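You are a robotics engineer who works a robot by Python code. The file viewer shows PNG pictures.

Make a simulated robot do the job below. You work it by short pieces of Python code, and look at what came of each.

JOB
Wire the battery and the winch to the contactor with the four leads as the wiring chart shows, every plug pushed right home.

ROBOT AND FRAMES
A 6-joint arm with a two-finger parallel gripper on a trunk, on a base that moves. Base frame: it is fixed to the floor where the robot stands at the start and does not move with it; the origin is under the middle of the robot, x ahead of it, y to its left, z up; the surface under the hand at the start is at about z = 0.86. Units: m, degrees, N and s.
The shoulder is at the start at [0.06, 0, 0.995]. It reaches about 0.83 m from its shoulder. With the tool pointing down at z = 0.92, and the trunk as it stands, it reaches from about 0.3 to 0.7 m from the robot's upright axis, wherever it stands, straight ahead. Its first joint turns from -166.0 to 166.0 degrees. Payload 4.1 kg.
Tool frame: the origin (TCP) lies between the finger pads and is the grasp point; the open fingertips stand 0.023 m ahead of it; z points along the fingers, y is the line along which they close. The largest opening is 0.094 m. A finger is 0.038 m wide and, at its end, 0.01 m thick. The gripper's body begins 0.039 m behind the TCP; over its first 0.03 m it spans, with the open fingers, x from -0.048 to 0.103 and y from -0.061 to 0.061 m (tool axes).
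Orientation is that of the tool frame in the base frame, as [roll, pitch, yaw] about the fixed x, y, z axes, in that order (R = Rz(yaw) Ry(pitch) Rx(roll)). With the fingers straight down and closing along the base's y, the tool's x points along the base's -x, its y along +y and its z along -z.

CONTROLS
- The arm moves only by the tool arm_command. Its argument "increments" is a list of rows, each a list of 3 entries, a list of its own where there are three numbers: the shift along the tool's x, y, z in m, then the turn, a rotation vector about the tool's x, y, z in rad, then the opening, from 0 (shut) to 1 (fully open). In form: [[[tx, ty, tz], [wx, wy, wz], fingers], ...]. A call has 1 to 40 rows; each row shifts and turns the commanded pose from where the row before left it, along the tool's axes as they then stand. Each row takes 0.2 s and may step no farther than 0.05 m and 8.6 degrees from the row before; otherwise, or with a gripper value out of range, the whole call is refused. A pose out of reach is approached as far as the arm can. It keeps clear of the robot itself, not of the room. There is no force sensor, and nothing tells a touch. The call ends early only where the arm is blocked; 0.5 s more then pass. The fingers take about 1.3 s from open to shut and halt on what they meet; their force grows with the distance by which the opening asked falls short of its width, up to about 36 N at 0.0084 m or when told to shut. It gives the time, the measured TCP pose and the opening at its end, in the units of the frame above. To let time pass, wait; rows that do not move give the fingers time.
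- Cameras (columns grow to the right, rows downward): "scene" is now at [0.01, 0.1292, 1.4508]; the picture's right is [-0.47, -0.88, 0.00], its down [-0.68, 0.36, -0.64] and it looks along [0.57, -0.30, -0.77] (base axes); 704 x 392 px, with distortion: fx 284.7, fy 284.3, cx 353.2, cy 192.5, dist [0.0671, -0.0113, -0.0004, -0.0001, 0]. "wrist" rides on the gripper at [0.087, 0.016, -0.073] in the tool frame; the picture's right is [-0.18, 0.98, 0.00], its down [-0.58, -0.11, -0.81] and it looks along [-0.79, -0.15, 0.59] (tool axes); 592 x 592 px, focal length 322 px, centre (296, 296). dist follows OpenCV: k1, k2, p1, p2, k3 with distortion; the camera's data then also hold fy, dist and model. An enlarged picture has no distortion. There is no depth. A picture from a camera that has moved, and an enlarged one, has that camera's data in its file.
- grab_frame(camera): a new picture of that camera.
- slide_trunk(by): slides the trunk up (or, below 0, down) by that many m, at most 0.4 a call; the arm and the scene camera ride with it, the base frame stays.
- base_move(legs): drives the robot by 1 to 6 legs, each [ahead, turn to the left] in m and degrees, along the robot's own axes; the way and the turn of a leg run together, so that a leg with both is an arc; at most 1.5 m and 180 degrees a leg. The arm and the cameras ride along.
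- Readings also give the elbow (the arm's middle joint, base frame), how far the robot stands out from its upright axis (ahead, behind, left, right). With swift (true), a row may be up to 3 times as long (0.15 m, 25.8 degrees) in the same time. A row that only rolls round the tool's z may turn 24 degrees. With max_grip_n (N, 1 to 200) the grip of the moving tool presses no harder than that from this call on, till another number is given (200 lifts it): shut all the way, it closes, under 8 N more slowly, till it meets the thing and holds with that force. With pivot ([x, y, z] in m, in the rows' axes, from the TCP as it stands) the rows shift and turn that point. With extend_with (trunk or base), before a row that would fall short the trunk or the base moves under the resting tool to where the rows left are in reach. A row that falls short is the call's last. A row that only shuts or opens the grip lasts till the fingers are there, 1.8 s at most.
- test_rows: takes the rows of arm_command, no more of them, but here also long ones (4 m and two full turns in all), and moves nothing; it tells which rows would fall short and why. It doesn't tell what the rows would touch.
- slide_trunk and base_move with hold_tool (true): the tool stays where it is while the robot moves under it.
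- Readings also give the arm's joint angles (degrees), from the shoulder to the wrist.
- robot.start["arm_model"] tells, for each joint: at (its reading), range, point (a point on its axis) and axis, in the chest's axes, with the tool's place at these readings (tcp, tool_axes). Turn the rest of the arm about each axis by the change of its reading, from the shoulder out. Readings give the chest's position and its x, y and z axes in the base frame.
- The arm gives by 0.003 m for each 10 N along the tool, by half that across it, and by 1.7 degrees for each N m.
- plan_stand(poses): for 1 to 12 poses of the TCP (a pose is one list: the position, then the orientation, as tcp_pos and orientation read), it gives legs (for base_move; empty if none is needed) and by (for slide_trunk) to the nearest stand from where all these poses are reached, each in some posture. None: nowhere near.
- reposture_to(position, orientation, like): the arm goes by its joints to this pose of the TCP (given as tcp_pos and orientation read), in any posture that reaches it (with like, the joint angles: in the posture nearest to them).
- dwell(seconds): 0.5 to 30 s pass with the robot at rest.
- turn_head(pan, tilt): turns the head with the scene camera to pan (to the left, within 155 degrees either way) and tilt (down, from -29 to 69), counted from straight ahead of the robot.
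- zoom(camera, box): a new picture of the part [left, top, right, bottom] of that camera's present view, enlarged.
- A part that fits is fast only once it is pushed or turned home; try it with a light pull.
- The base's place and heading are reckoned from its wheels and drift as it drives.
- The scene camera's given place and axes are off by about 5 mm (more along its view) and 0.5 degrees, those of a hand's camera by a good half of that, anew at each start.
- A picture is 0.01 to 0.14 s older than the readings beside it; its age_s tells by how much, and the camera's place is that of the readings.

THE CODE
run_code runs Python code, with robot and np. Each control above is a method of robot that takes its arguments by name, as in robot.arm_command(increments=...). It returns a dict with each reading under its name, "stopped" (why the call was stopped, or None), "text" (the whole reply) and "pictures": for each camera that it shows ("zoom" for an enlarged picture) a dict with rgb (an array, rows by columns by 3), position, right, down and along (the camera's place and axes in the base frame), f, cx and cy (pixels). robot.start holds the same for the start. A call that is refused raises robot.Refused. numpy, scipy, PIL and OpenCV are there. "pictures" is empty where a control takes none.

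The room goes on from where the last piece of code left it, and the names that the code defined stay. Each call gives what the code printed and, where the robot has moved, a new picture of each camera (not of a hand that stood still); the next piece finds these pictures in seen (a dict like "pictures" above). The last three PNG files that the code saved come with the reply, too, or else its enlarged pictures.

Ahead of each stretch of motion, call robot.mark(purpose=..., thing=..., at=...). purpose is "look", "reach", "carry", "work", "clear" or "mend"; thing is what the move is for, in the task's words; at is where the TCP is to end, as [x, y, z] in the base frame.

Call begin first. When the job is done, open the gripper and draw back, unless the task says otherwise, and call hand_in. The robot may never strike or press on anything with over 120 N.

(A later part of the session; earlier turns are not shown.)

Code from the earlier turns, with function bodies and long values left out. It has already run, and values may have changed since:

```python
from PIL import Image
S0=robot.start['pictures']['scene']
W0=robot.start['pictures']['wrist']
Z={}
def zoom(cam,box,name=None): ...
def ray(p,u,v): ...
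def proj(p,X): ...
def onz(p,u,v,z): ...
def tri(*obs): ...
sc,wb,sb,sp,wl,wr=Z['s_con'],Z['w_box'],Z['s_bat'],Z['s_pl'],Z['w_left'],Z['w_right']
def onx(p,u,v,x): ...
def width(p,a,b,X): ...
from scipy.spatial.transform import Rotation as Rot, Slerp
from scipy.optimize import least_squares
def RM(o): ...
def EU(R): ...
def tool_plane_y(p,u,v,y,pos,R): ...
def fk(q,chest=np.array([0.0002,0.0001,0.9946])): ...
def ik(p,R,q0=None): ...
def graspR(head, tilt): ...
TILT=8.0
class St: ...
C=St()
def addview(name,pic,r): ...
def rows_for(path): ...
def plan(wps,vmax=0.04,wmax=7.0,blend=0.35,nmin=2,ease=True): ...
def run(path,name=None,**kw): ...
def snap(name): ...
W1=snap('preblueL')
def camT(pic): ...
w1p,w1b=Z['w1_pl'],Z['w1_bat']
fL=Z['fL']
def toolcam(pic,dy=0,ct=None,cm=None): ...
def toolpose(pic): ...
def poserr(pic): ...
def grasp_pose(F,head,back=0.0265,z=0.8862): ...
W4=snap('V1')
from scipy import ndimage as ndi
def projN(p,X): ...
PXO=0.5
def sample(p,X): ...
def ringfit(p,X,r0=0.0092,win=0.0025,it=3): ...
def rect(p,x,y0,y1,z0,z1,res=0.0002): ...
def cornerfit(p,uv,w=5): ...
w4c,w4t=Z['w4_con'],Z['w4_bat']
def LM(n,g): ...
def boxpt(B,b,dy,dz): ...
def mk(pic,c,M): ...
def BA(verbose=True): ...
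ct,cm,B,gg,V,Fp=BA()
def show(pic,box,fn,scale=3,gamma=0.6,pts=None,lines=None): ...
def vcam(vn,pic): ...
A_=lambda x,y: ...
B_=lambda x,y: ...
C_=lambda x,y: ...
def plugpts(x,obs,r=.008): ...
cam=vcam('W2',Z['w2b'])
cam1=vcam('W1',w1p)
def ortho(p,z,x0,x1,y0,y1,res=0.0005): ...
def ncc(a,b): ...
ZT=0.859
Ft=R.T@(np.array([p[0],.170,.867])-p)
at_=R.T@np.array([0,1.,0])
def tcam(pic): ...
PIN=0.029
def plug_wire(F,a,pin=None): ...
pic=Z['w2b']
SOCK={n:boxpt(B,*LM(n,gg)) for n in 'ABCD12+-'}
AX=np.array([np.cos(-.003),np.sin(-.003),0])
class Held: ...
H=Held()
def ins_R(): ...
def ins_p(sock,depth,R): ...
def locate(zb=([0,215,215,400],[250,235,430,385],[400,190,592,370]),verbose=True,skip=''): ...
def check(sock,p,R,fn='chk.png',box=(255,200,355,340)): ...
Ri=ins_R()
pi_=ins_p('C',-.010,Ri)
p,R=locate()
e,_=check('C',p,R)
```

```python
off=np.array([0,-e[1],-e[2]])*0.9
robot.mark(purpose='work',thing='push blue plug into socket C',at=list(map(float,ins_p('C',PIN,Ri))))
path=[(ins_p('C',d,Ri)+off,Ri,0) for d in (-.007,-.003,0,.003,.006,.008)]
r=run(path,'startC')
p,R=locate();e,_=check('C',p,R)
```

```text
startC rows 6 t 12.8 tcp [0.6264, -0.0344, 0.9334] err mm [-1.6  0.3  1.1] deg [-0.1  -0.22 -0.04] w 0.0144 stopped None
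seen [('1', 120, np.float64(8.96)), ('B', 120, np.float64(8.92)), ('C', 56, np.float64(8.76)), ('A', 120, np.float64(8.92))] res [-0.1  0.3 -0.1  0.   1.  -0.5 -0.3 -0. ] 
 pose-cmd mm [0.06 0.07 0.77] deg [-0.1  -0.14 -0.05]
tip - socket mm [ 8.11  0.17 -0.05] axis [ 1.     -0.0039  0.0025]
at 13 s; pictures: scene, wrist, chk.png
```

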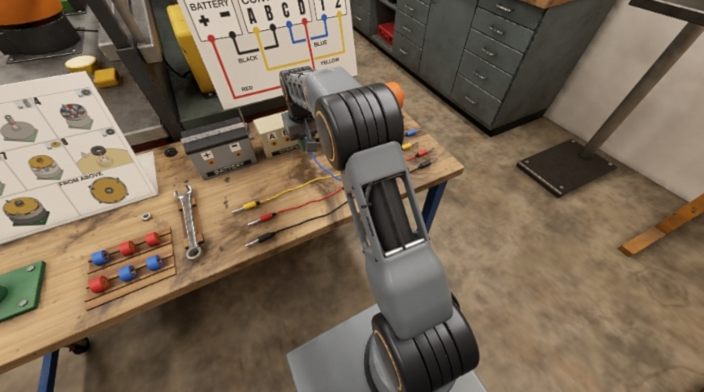

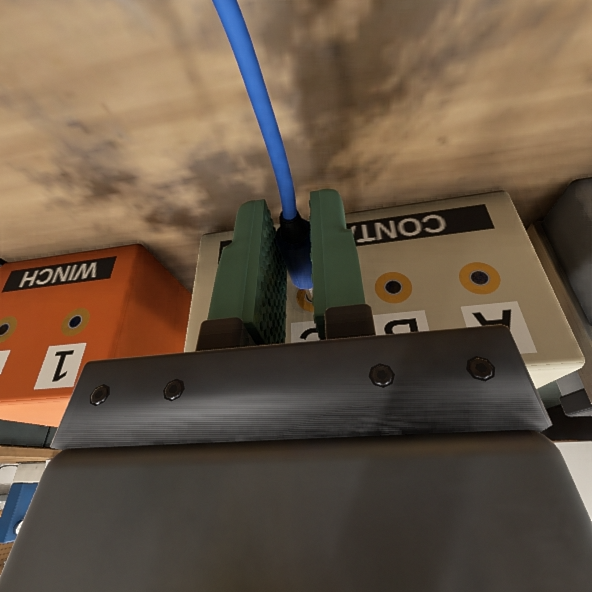

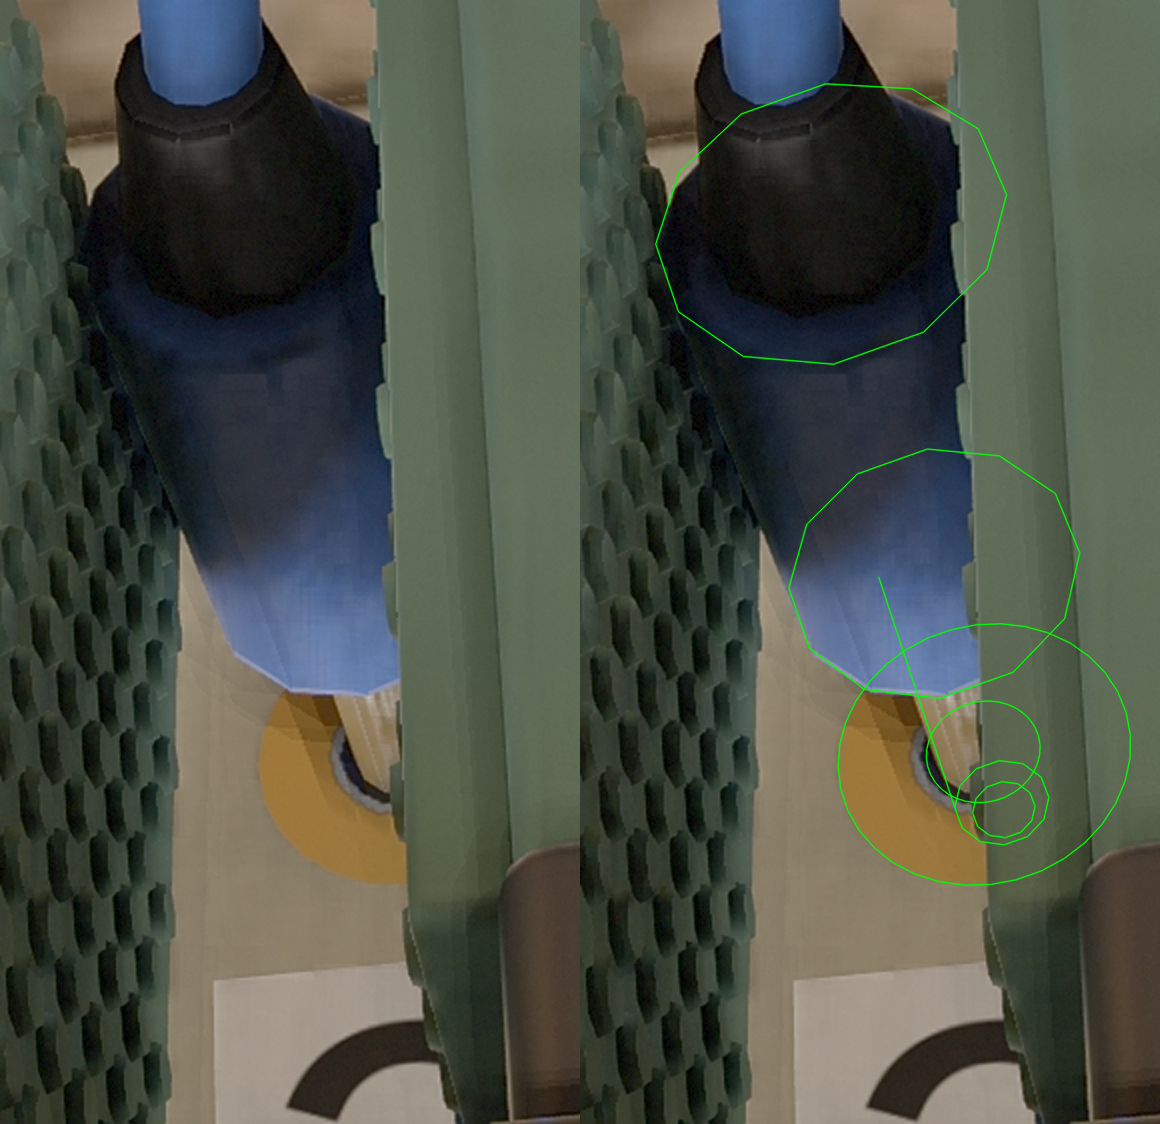

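```python
path=[(ins_p('C',d,Ri)+off,Ri,0) for d in (.012,.017,.022,.026,.029,.031,.0315)]
r=run(path,'homeC')
p,R=locate(skip='C');e,_=check('C',p,R)
```

```text
homeC rows 7 t 14.5 tcp [0.6477, -0.0346, 0.9336] err mm [-3.8  0.2  1.3] deg [-0.3   0.19 -0.27] w 0.0144 stopped None
seen [('1', 120, np.float64(8.99)), ('B', 120, np.float64(8.92)), ('A', 120, np.float64(8.92))] res [ 0.1  0.2  0.  -0.1 -0.1 -0.1] 
 pose-cmd mm [-3.03  0.2   1.08] deg [-0.2   0.17 -0.24]
tip - socket mm [28.42 -0.01 -0.06] axis [ 1.     -0.0073 -0.0029]
at 14 s; pictures: scene, wrist, chk.png
```

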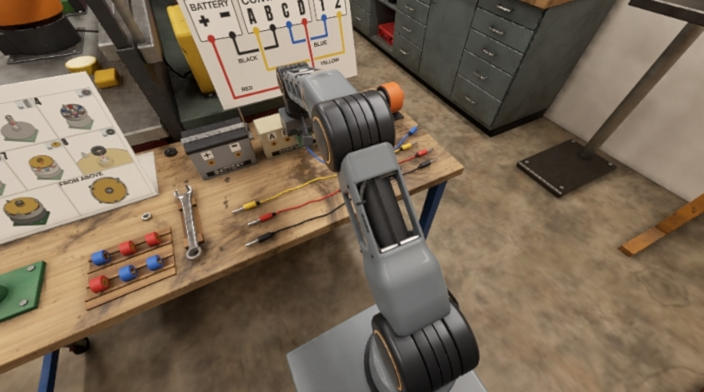

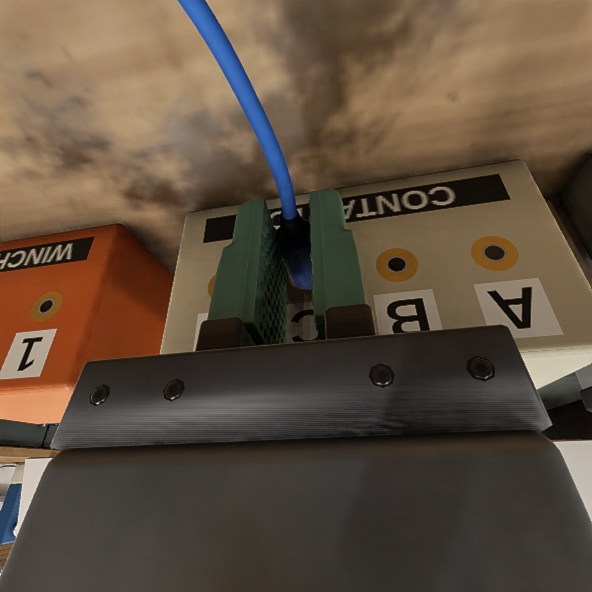

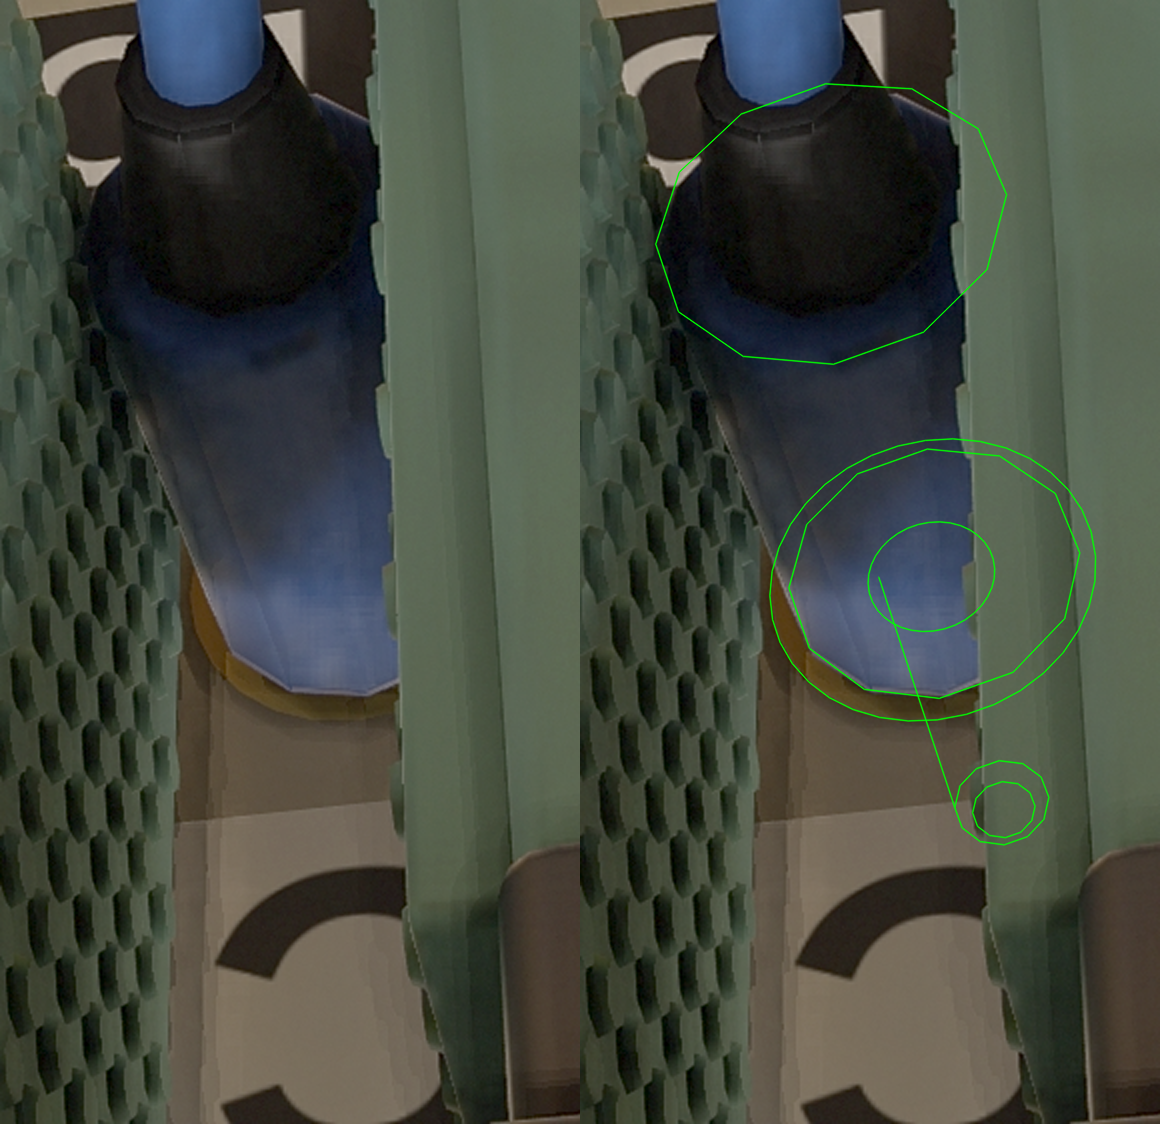

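```python
path=[(ins_p('C',d,Ri)+off,Ri,0) for d in (.0325,.0335)]
r=run(path,'homeC2')
p,R=locate(skip='C');e,_=check('C',p,R)
```

```text
homeC2 rows 2 t 15.0 tcp [0.6485, -0.0346, 0.9348] err mm [-5.   0.2  2.5] deg [-0.1   0.18 -0.14] w 0.0144 stopped None
seen [('1', 120, np.float64(8.98)), ('B', 120, np.float64(8.93)), ('A', 120, np.float64(8.92))] res [ 0.1  0.3  0.2 -0.1 -0.3 -0.1] 
 pose-cmd mm [-4.1   0.08  1.13] deg [-0.15  0.21 -0.13]
tip - socket mm [29.32 -0.   -0.05] axis [ 1.     -0.0053 -0.0037]
at 15 s; pictures: scene, wrist, chk.png
```

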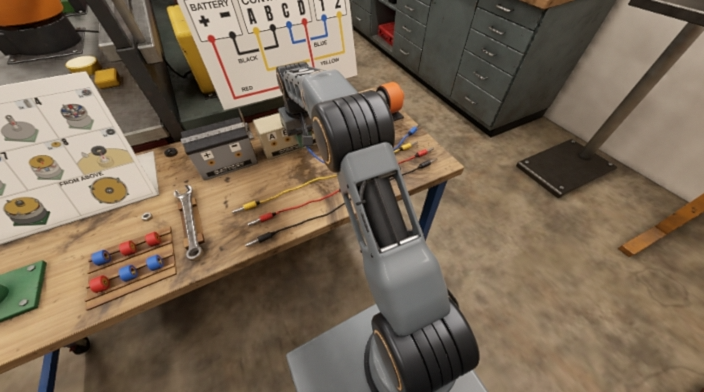

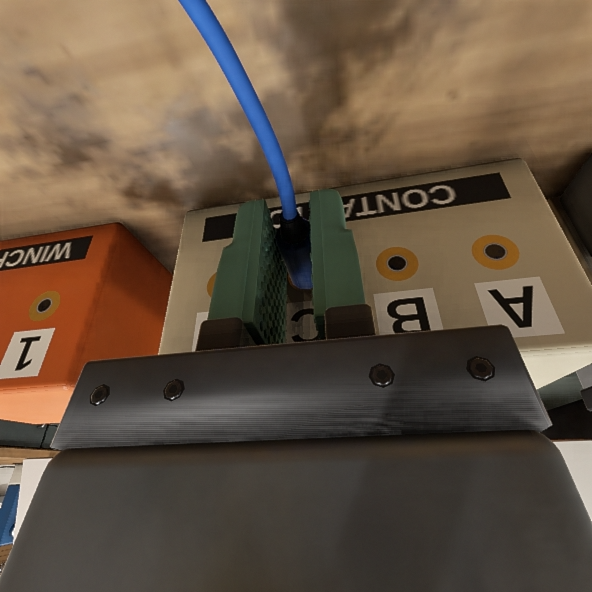

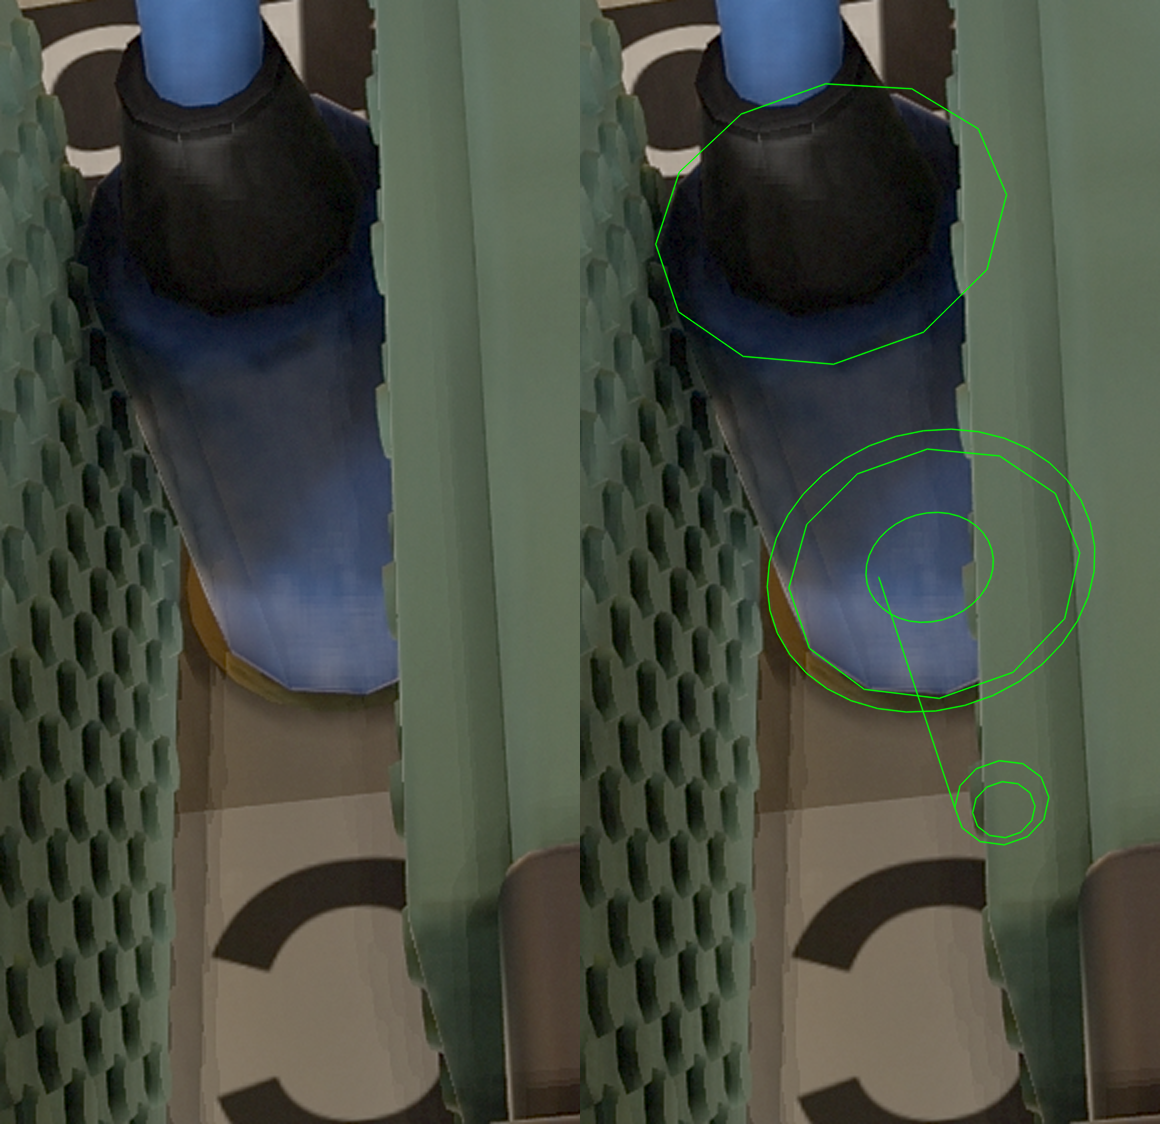

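```python
r=run([(ins_p('C',.035,Ri)+off,Ri,0)],'homeC3')
p,R=locate(skip='C');e,_=check('C',p,R)
```

```text
homeC3 rows 1 t 15.3 tcp [0.6486, -0.0346, 0.9349] err mm [-6.4  0.2  2.6] deg [-0.1   0.28 -0.04] w 0.0144 stopped None
seen [('1', 120, np.float64(8.98)), ('B', 120, np.float64(8.93)), ('A', 120, np.float64(8.93))] res [ 0.   0.2  0.5 -0.2 -0.5 -0. ] 
 pose-cmd mm [-5.62  0.02  1.22] deg [-0.13  0.31 -0.09]
tip - socket mm [29.27 -0.01 -0.05] axis [ 1.     -0.0045 -0.0053]
at 15 s; pictures: scene, wrist, chk.png
```

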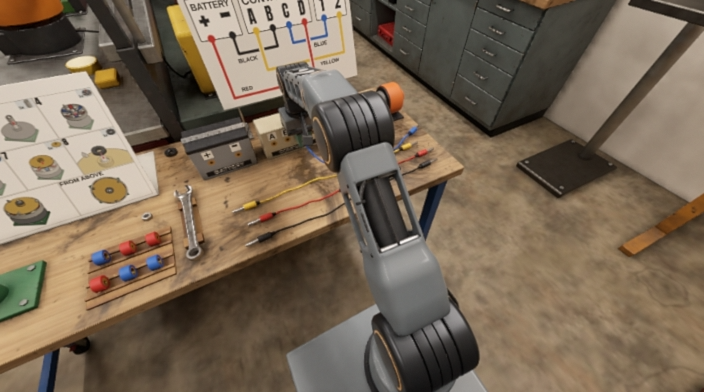

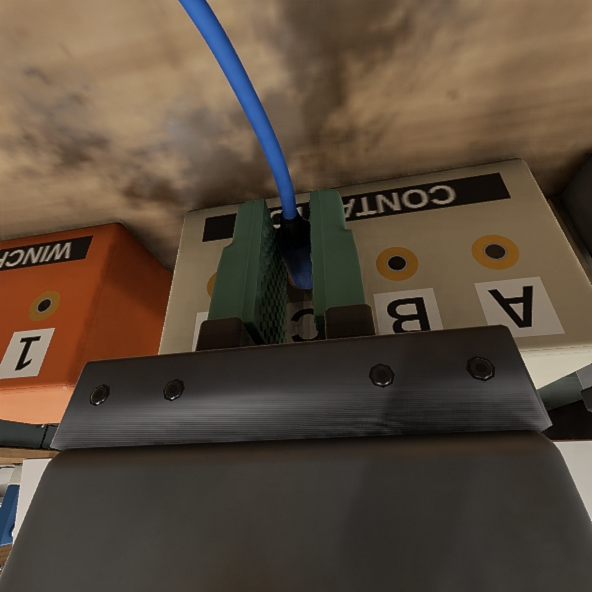

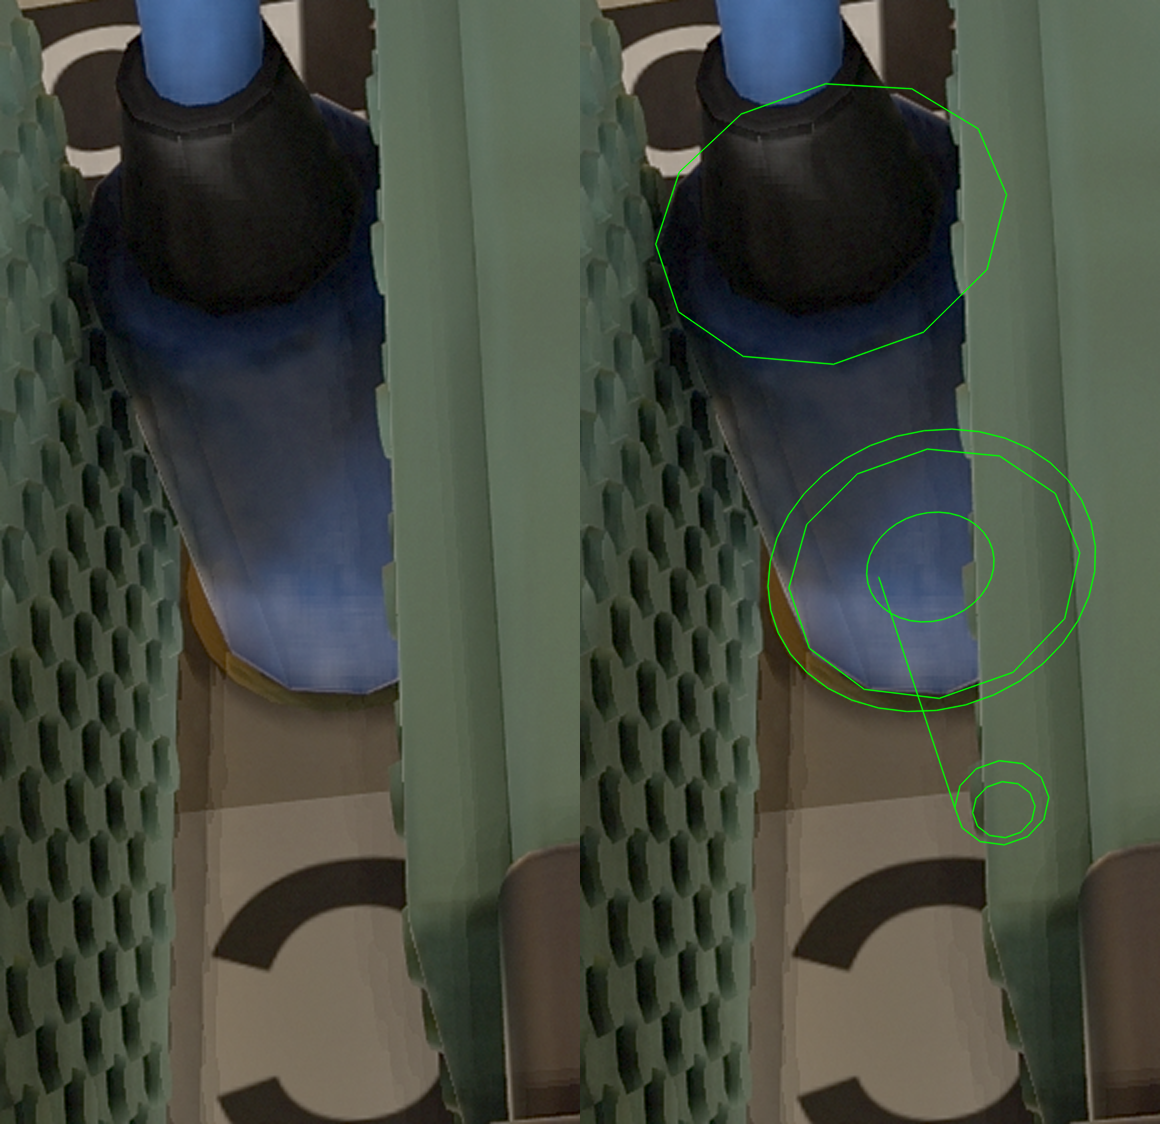

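```python
robot.mark(purpose='work',thing='light pull on blue plug in C',at=list(map(float,ins_p('C',.028,Ri))))
r=run([(ins_p('C',d,Ri)+off,Ri,0) for d in (.031,.028)],'pullC')
p,R=locate(skip='C');e,_=check('C',p,R)
z=zoom('scene',[370,105,450,185],'sR')
```

```text
pullC rows 2 t 16.0 tcp [0.6483, -0.0346, 0.9345] err mm [0.3 0.2 2.2] deg [-0.1  -0.32 -0.04] w 0.0144 stopped None
seen [('1', 120, np.float64(8.97)), ('B', 120, np.float64(8.93)), ('A', 120, np.float64(8.93))] res [ 0.   0.3  0.5 -0.2 -0.5 -0. ] 
 pose-cmd mm [ 1.15 -0.01  0.81] deg [-0.13 -0.26 -0.06]
tip - socket mm [29.24  0.01  0.1 ] axis [ 1.     -0.0041  0.0045]
at 16 s; pictures: scene, wrist, chk.png
```

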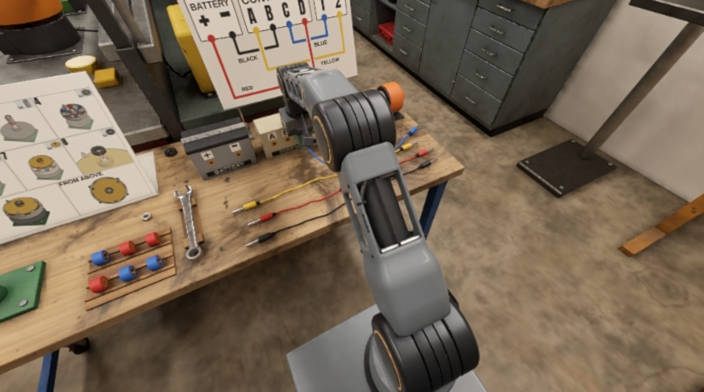

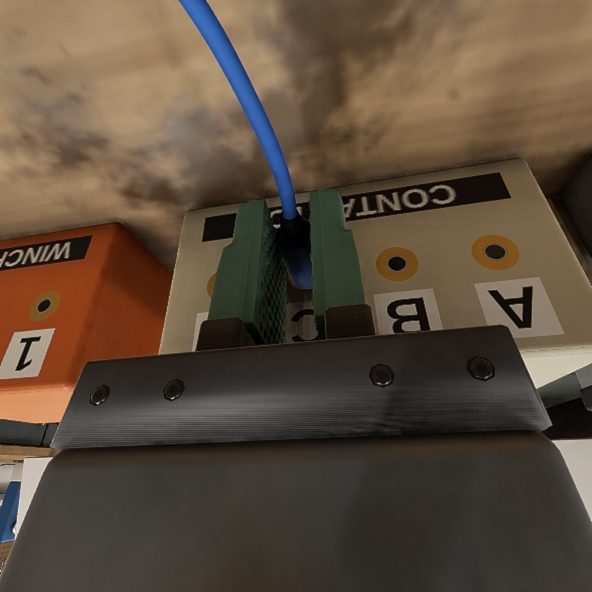

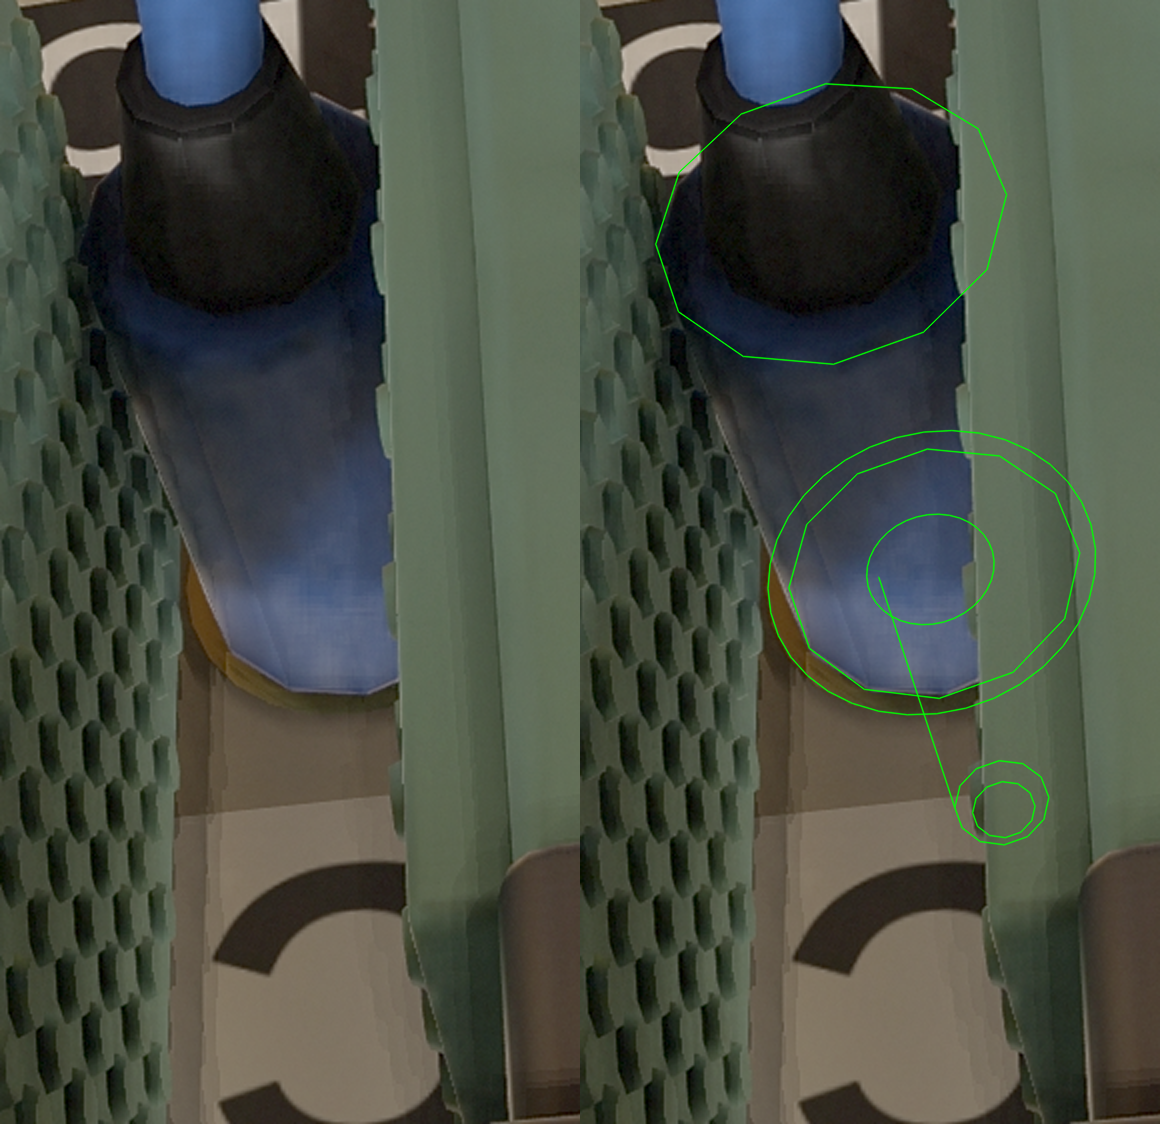

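```python
# correct the scene camera with known points
KP=[(sc,(129.5,267),SOCK['A']),(sc,(202.5,244.5),SOCK['B']),(sc,(273,222),SOCK['C']),(sc,(341.5,200.5),SOCK['D']),(sc,(506,148.5),SOCK['1']),(sc,(583.5,124.5),SOCK['2']),(sb,(274.5,266),SOCK['+']),(sb,(421,220),SOCK['-'])]
wl_=vcam('start',wl)
for a,b in [((208,96),(482,495)),((208,167),(577,366)),((290,231),(578,187)),((344,48),(280,526)),((348,115),(347,406)),((432,173),(316,246)),((427,273),(461,5))]:
    KP.append((sp,a,onz(wl_,*b,.867)))
def scam(pic,x=None):
    x=SX if x is None else x
    c,M=camT(pic);d=mk(pic,c+x[:3],Rot.from_rotvec(x[3:]).as_matrix()@M)
    if 'dist' in pic: d['dist']=pic['dist'];d['fy']=pic['fy']
    return d
s=least_squares(lambda x:np.concatenate([x[:3]/.005,x[3:]/.009]+[(projN(scam(p_,x),X)-uv)/1.5 for p_,uv,X in KP]),np.zeros(6),x_scale=.001);SX=s.x;print(SX,s.fun.round(1))
z=zoom('scene',[350,105,460,185],'sR');print(z['position'],z['along'])
```

```text
[ 0.0014  0.0027  0.      0.0073 -0.0003  0.0115] [ 0.3  0.5  0.   0.8 -0.   1.3  0.1  0.2 -0.1 -0.1 -0.1  0.1  0.1  0.1
 -0.4  0.2 -0.1 -0.2  0.6 -0.5  0.3 -0.5 -0.2  0.4 -0.7  0.6 -0.2  1.2
 -0.6  0.3  0.7 -0.3  0.3  0.1  0.2 -1.3]
[0.0105 0.129  1.4508] [ 0.5674 -0.3018 -0.7661]
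at 16 s; pictures: 079_zoom.png
```

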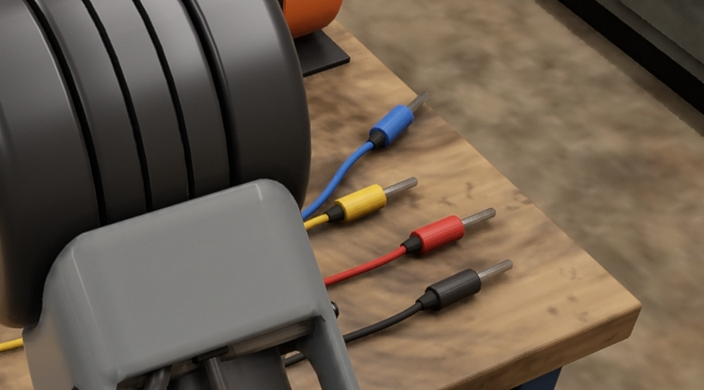

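```python
S_init=dict(position=S0['position'],right=S0['right'],down=S0['down'],along=S0['along'])
def scam2(pic):
    d=dict(pic);d.update(S_init);return scam(d)
s_=scam2(Z['sR'])
for n,a,b in [('blue',(428,93),(372,145)),('yel',(416,181),(328,217)),('red',(495,212),(404,250)),('blk',(512,264),(419,305))]:
    t,l=onz(s_,*a,.867),onz(s_,*b,.867);print(n,t,l,np.linalg.norm(t-l),np.degrees(np.arctan2(*(t-l)[[1,0]])))
print('edge',onz(s_,420,97,ZT),onz(s_,640,303,ZT),'winch base',onz(s_,350,60,ZT),onz(s_,322,30,ZT))
```

```text
blue [ 0.604  -0.4207  0.867 ] [ 0.5759 -0.3558  0.867 ] 0.07076782155902814 -66.59150817349268
yel [ 0.5331 -0.36    0.867 ] [ 0.5305 -0.2918  0.867 ] 0.0683315073616347 -87.85440565974447
red [ 0.486  -0.3862  0.867 ] [ 0.484  -0.3161  0.867 ] 0.07011608491212824 -88.35583356219644
blk [ 0.4437 -0.3662  0.867 ] [ 0.4413 -0.2965  0.867 ] 0.06979222448497507 -88.01469958616863
edge [ 0.611  -0.4208  0.859 ] [ 0.3876 -0.4192  0.859 ] winch base [ 0.6687 -0.4022  0.859 ] [ 0.7083 -0.4046  0.859 ]
at 16 s; pictures: none, as the robot has not moved
```

```python
ZG=0.8848;BACK=0.0275;OPEN=0.34;REL=0.29
def plug_from(tip,tail):
    a=tip-tail;a[2]=0;a/=np.linalg.norm(a);mid=(tip+tail)/2
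    return mid+a*(0.035-PIN),np.degrees(np.arctan2(a[1],a[0]))
def release(thing,back=0.0011):
    p=C.p+AX*back
    robot.mark(purpose='clear',thing=thing,at=list(map(float,p-C.R[:,2]*.05)))
    run([(p,C.R,0.12),(p,C.R,REL)],'open')
F,head=plug_from(onz(s_,428,93,.867),onz(s_,372,145,.867))
pg,Rg=grasp_pose(F,head,BACK,ZG);print(F,head,pg,ik(pg,Rg))
pre=pg-Rg[:,2]*.055
up=C.p-C.R[:,2]*.05
path=plan([(up,C.R,REL),(np.array([.585,-.2,.985]),graspR(-35,TILT),OPEN),(pre,Rg,OPEN)],vmax=.04)
print(robot.test_rows(increments=rows_for(path+[(pg,Rg,OPEN)]))['text'])
release('blue plug in C')
print(robot.grab_frame(camera='wrist')['pictures']['wrist']['age_s'])
z=zoom('wrist',[215,150,395,330])
```

```text
[ 0.5923 -0.3937  0.867 ] -66.59150817349268 [ 0.5814 -0.3685  0.8848] (array([34.0817, 58.5827, -0.    , 48.8519, -4.7019, 65.8789, 34.1918]), np.float64(5.186731040623327e-10))
every row is in reach
open rows 2 t 16.9 tcp [0.6488, -0.0335, 0.9324] err mm [-0.3  1.3  0.1] deg [-0.   -0.02 -0.23] w 0.0276 stopped None
0.048
at 17 s; pictures: scene, wrist, 083_zoom.png
```

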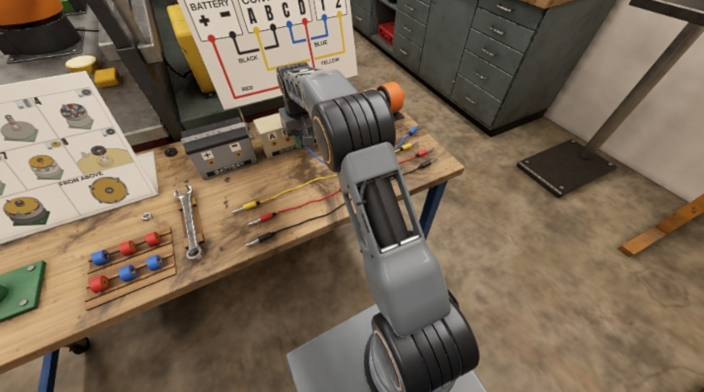

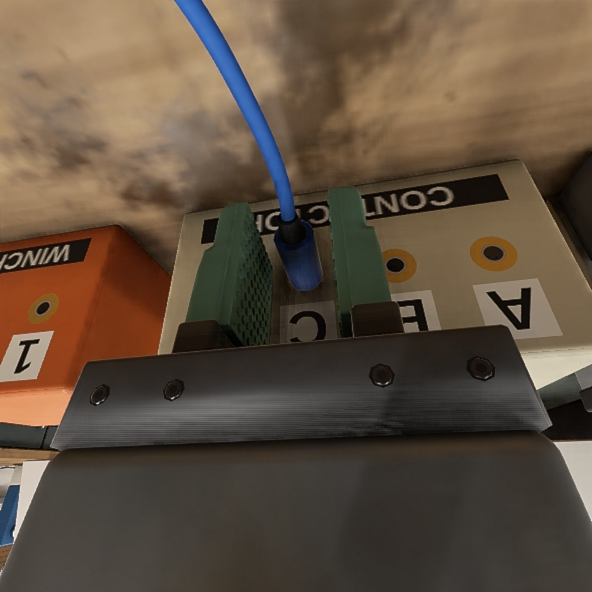

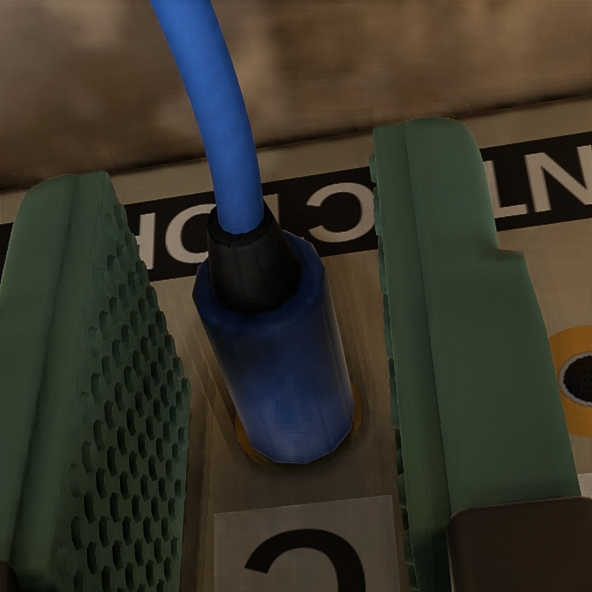

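```python
up=C.p-C.R[:,2]*.05
path=plan([(up,C.R,REL),(np.array([.585,-.2,.985]),graspR(-35,TILT),OPEN),(pre,Rg,OPEN)],vmax=.04)
robot.mark(purpose='reach',thing='blue lead, right plug',at=list(map(float,pg)))
r=run(path,'pre blueR')
def pose_est(pic):
    r=C.last;pt,Rt=np.array(r['tcp_pos']),RM(r['orientation']);pc,Rc=toolpose(pic)
    return (2*pt+pc+2*C.p)/5,Rot.from_matrix([Rt,Rc]).mean().as_matrix()
def wcam(pic):
    p,R=pose_est(pic);return mk(pic,p+R@ct,R@cm)
zp=zoom('wrist',[215,80,385,250],'pre')
```

```text
pre blueR rows 13 t 19.9 tcp [0.5781, -0.3598, 0.9395] err mm [-0.3  1.7  0.2] deg [-0.01 -0.22 -0.18] w 0.0319 stopped None
at 20 s; pictures: scene, wrist, 086_zoom.png
```

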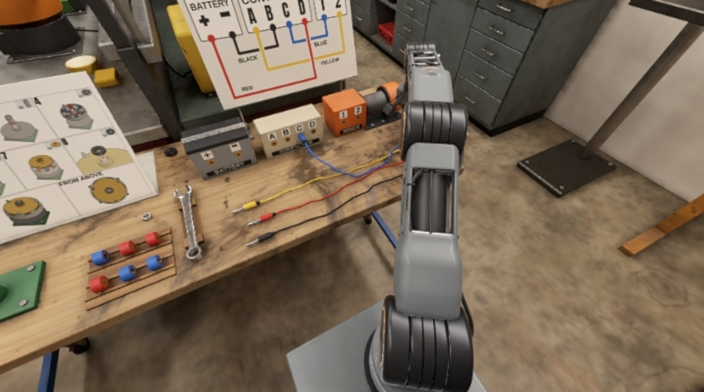

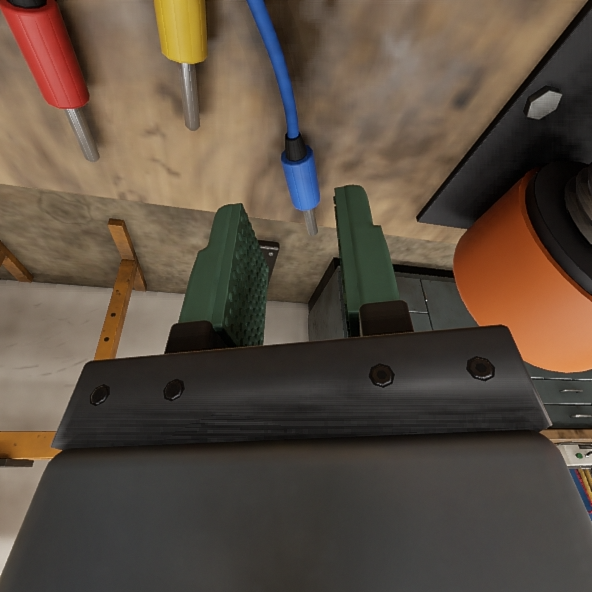

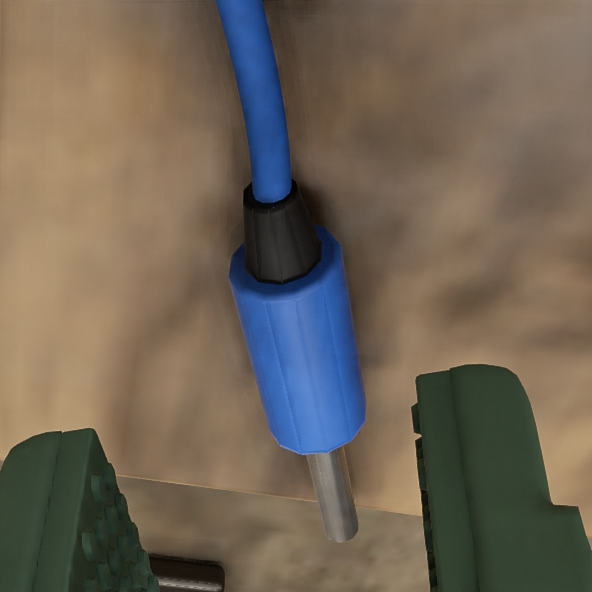

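```python
def sil(cam,F,a,parts='all'):
    """3D points on the plug's outline as seen from cam, with outward 2D normals"""
    a=a/np.linalg.norm(a);v=cam['position']-F;u=v-a*(a@v);dist=np.linalg.norm(u);u/=dist;s=np.cross(a,u)
    if s@cam['right']<0: s=-s
    P=[];T=[];tag=[]
    def line(r,s0,s1,n,sg,tg):
        ph=np.arccos(r/dist);d=np.cos(ph)*u+sg*np.sin(ph)*s
        for t in np.linspace(s0,s1,n): P.append(F+a*t+r*d);T.append(a);tag.append(tg)
    def arc(r,t,a0,a1,n,tg):
        for ph in np.radians(np.linspace(a0,a1,n)): P.append(F+a*t+r*(np.cos(ph)*u+np.sin(ph)*s));T.append(-np.sin(ph)*u+np.cos(ph)*s);tag.append(tg)
    rb=.00788
    if parts=='all':
        for sg in (-1,1): line(rb,-.027,-.002,14,sg,'side');line(.00295,.012,.026,10,sg,'pin')
        arc(rb,-.0002,-70,70,24,'front');arc(.003,PIN-.0009,-45,45,8,'tip')
    else:
        line(rb,-.010,-.001,8,-1,'side');line(.00295,.015,.026,10,-1,'pin');arc(rb,-.0002,-70,8,20,'front')
    P=np.array(P);uv=projN(cam,P);t=projN(cam,P+np.array(T)*1e-4)-uv;t/=np.linalg.norm(t,axis=1)[:,None]
    return uv,np.c_[-t[:,1],t[:,0]],tag
def edges(pic,uv,n,w):
    k=np.arange(-w,w+.01,.25);Q=uv[:,None,:]+n[:,None,:]*k[None,:,None]-PXO
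    S=np.stack([ndi.map_coordinates(np.sqrt(pic['rgb'][...,c].astype(float)),[Q[...,1],Q[...,0]],order=1,mode='nearest') for c in range(3)],-1)
    g=np.linalg.norm(ndi.gaussian_filter1d(S,4,axis=1,order=1,mode='nearest'),axis=2)
    return uv+n*k[g.argmax(1)][:,None]
def fit_table_plug(cam,tip_uv,tail_uv,free=False,fn='fit.png'):
    F,head=plug_from(onz(cam,*tip_uv,.867),onz(cam,*tail_uv,.867))
    x=np.array([F[0],F[1],np.radians(head),.867,0])
    mkp=lambda x:(np.array([x[0],x[1],x[3]]),np.array([np.cos(x[2])*np.cos(x[4]),np.sin(x[2])*np.cos(x[4]),np.sin(x[4])]))
    for w in (14,8,4,3):
        uv,n,_=sil(cam,*mkp(x));E=edges(cam,uv,n,w)
        f=lambda x:np.r_[((sil(cam,*mkp(x))[0]-E)*n).sum(1),(x[3]-.867)/(.003 if free else .00002),x[4]/(.05 if free else .0002)]
        s=least_squares(f,x,loss='cauchy',f_scale=1.5,x_scale=[.001,.001,.02,.001,.02]);x=s.x
    F,a=mkp(x);uv=sil(cam,F,a)[0];lo=np.maximum(uv.min(0)-[60,130],0).astype(int);hi=np.minimum(uv.max(0)+[60,30],592).astype(int)
    if fn: show(cam,[lo[0],lo[1],hi[0],hi[1]],fn,2,pts=uv)
    print('F',F,'head',round(np.degrees(x[2]),2),'pitch',round(np.degrees(x[4]),2),'median res',np.median(abs(s.fun)).round(2));return F,np.degrees(x[2]),a
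cam=wcam(zp)
fit_table_plug(cam,(342,533),(271,192),True,None)
F,head,a=fit_table_plug(cam,(342,533),(271,192))
```

```text
F [ 0.5919 -0.3912  0.8683] head -66.82 pitch -0.52 median res 0.26
F [ 0.5923 -0.3926  0.867 ] head -66.75 pitch -0.0 median res 0.48
at 20 s; pictures: fit.png
```

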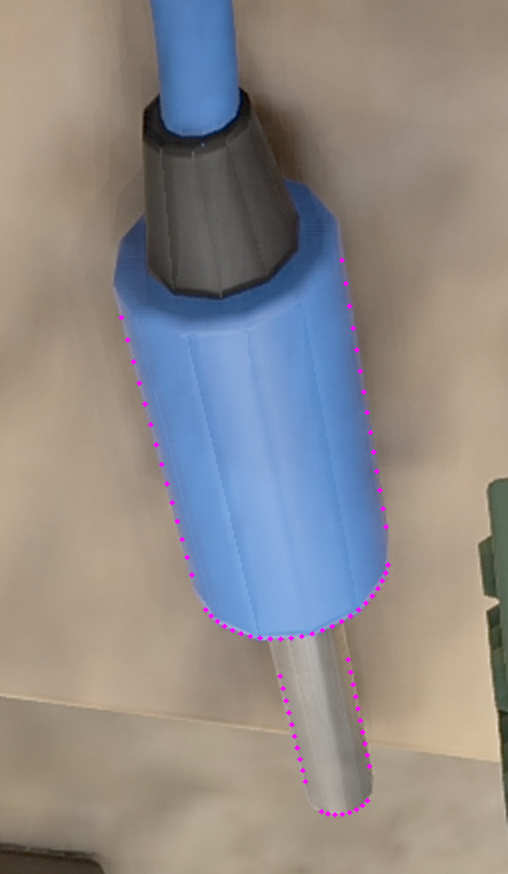

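```python
ZG=0.8852
def pick(F,head,thing,back=BACK):
    pg,Rg=grasp_pose(F,head,back,ZG)
    robot.mark(purpose='reach',thing=thing,at=list(map(float,pg)))
    path=plan([(pg,Rg,C.g)],vmax=.02)+[(pg,Rg,0.0)]
    r=run(path,'pick')
    pic=zoom('wrist',[255,200,355,320]);p,R=pose_est(pic)
    a=np.array([np.cos(np.radians(head)),np.sin(np.radians(head)),0])
    H.F=R.T@(F-p);H.a=R.T@a;print('prior F',H.F,'a',H.a);H.F[1]=0;H.a[1]=0;H.a/=np.linalg.norm(H.a)
    return refit(pic)
def refit(pic=None,fn='held.png',ws=(20,10,5,3),sF=(.0012,.0007)):
    pic=pic or zoom('wrist',[255,200,355,320]);cam=tcam(pic);cam['rgb']=pic['rgb']
    F0,a0=H.F.copy(),H.a.copy();nz=np.cross(a0,[0,1,0])
    def mkp(x):
        a=a0+nz*x[3]+np.array([0,x[4],0]);return F0+a0*x[0]+nz*x[1]+np.array([0,x[2],0]),a/np.linalg.norm(a)
    x=np.zeros(5)
    for w in ws:
        uv,n,tag=sil(cam,*mkp(x),'held');E=edges(pic,uv,n,w if w<=5 else 1)
        if w>5:
            fr=np.array(tag)=='front';E[fr]=edges(pic,uv[fr],n[fr],w);E[~fr]=edges(pic,uv[~fr],n[~fr],5)
        f=lambda x:np.r_[((sil(cam,*mkp(x),'held')[0]-E)*n).sum(1)/2.5,x/[sF[0],sF[1],.0002,.01,.004]]
        s=least_squares(f,x,loss='soft_l1',x_scale=.001);x=s.x
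    H.F,H.a=mkp(x);print('held F',H.F,'a',H.a,'change',(x*1000).round(2),'res',np.median(abs(s.fun[:-5]*2.5)).round(2))
    if fn: Image.fromarray(np.hstack([show(pic,[130,30,400,570],None,2),show(pic,[130,30,400,570],None,2,lines=[projN(cam,L) for L in plug_wire(H.F,H.a)],pts=E)])).save(fn)
    return pic
_=pick(F,head,'blue lead, right plug')
```

```text
pick rows 6 t 22.0 tcp [0.5791, -0.3682, 0.8854] err mm [-2.4 -0.8  0.2] deg [-0.01 -0.22  0.18] w 0.0147 stopped None
prior F [-0.025   0.001   0.0223] a [-0.99   -0.0029  0.1408]
held F [-0.0241 -0.0002  0.0224] a [-0.9908 -0.0036  0.1355] change [-0.86 -0.17 -0.23  5.35 -3.58] res 0.61
at 22 s; pictures: scene, wrist, held.png
```

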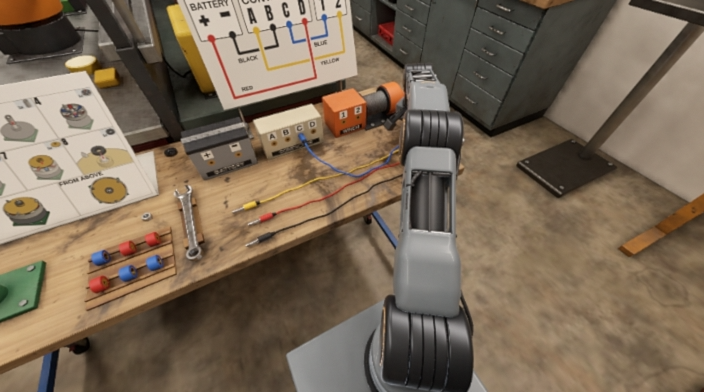

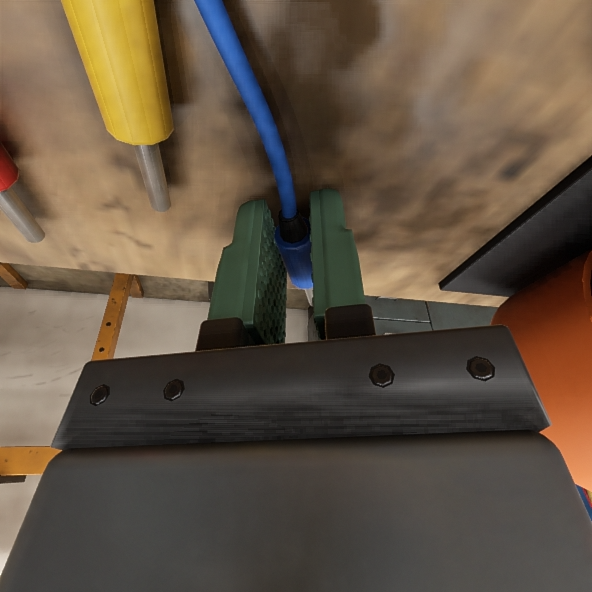

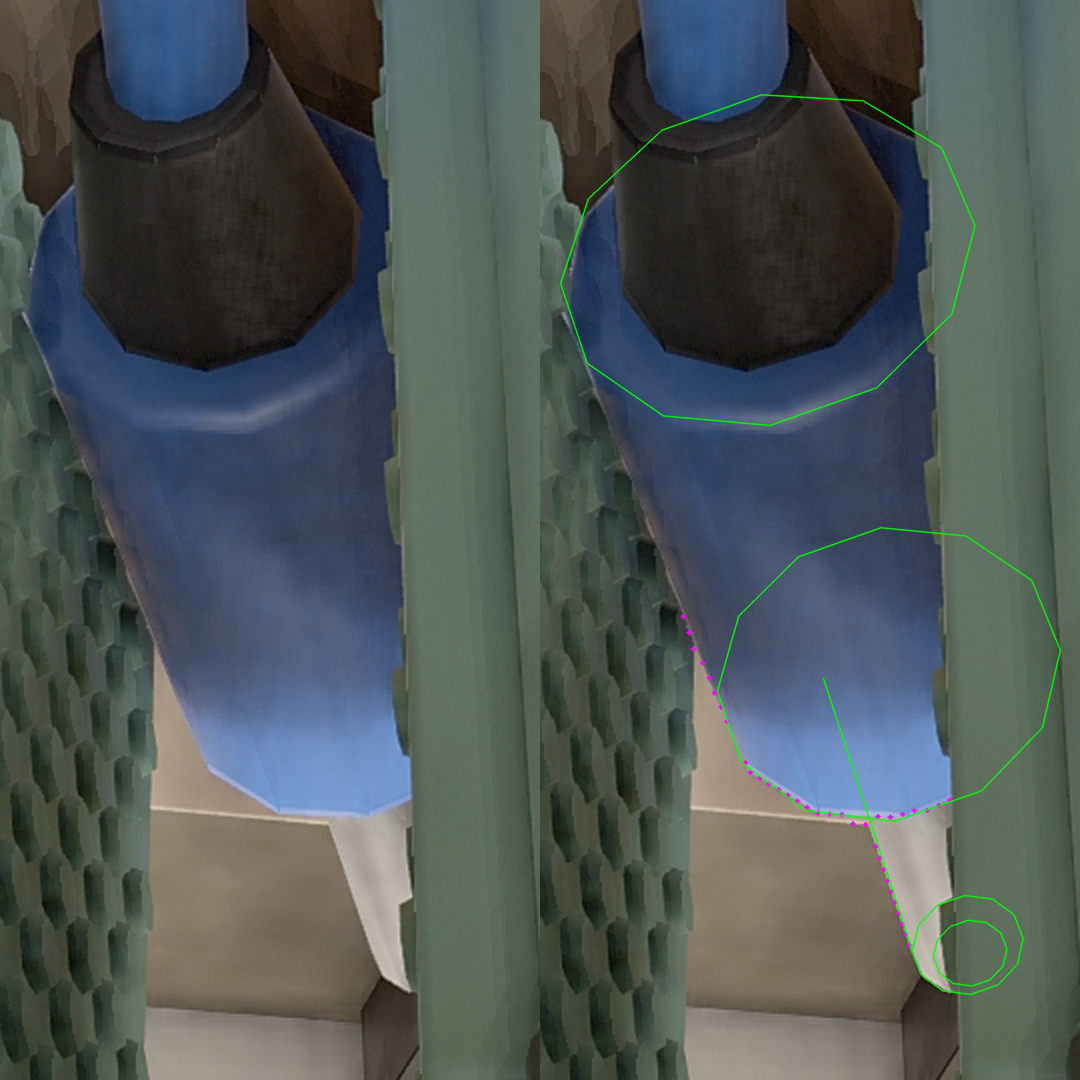

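```python
def carry(sock,thing,via,zb=None,skip=''):
    global Ri
    Ri=ins_R();pi_=ins_p(sock,-.010,Ri)
    path=plan(via+[(pi_+[-.018,0,.002],Ri,0),(pi_,Ri,0)],vmax=0.035)
    t=robot.test_rows(increments=rows_for(path+[(ins_p(sock,.035,Ri),Ri,0)]))['text'];print(t)
    assert 'every row' in t
    robot.mark(purpose='carry',thing=thing,at=list(map(float,pi_)))
    run(path,'pre '+sock)
    refit(fn=None,ws=(8,5,3),sF=(.0006,.0005))
    p,R=locate(skip=skip+sock);e,_=check(sock,p,R);return e
e=carry('1','blue plug to winch socket 1',[(C.p+[-.004,.012,.04],graspR(-60,TILT),0),(np.array([.578,-.26,.94]),graspR(-25,TILT),0)])
```

```text
every row is in reach
pre 1 rows 13 t 25.2 tcp [0.6119, -0.1743, 0.9323] err mm [ 0.7  0.6 -0.3] deg [ 0.1  -0.11 -0.02] w 0.0147 stopped None
held F [-0.0242 -0.0003  0.0224] a [-0.9915 -0.0082  0.1296] change [ 0.05  0.   -0.05  5.93 -4.58] res 0.58
seen [('D', 120, np.float64(8.94))] res [ 0.  -0.2] 
 pose-cmd mm [-0.17  0.97 -0.76] deg [ 0.11 -0.08 -0.01]
tip - socket mm [-10.09   0.85  -0.51] axis [ 0.9999 -0.0077  0.0074]
at 25 s; pictures: scene, wrist, chk.png
```

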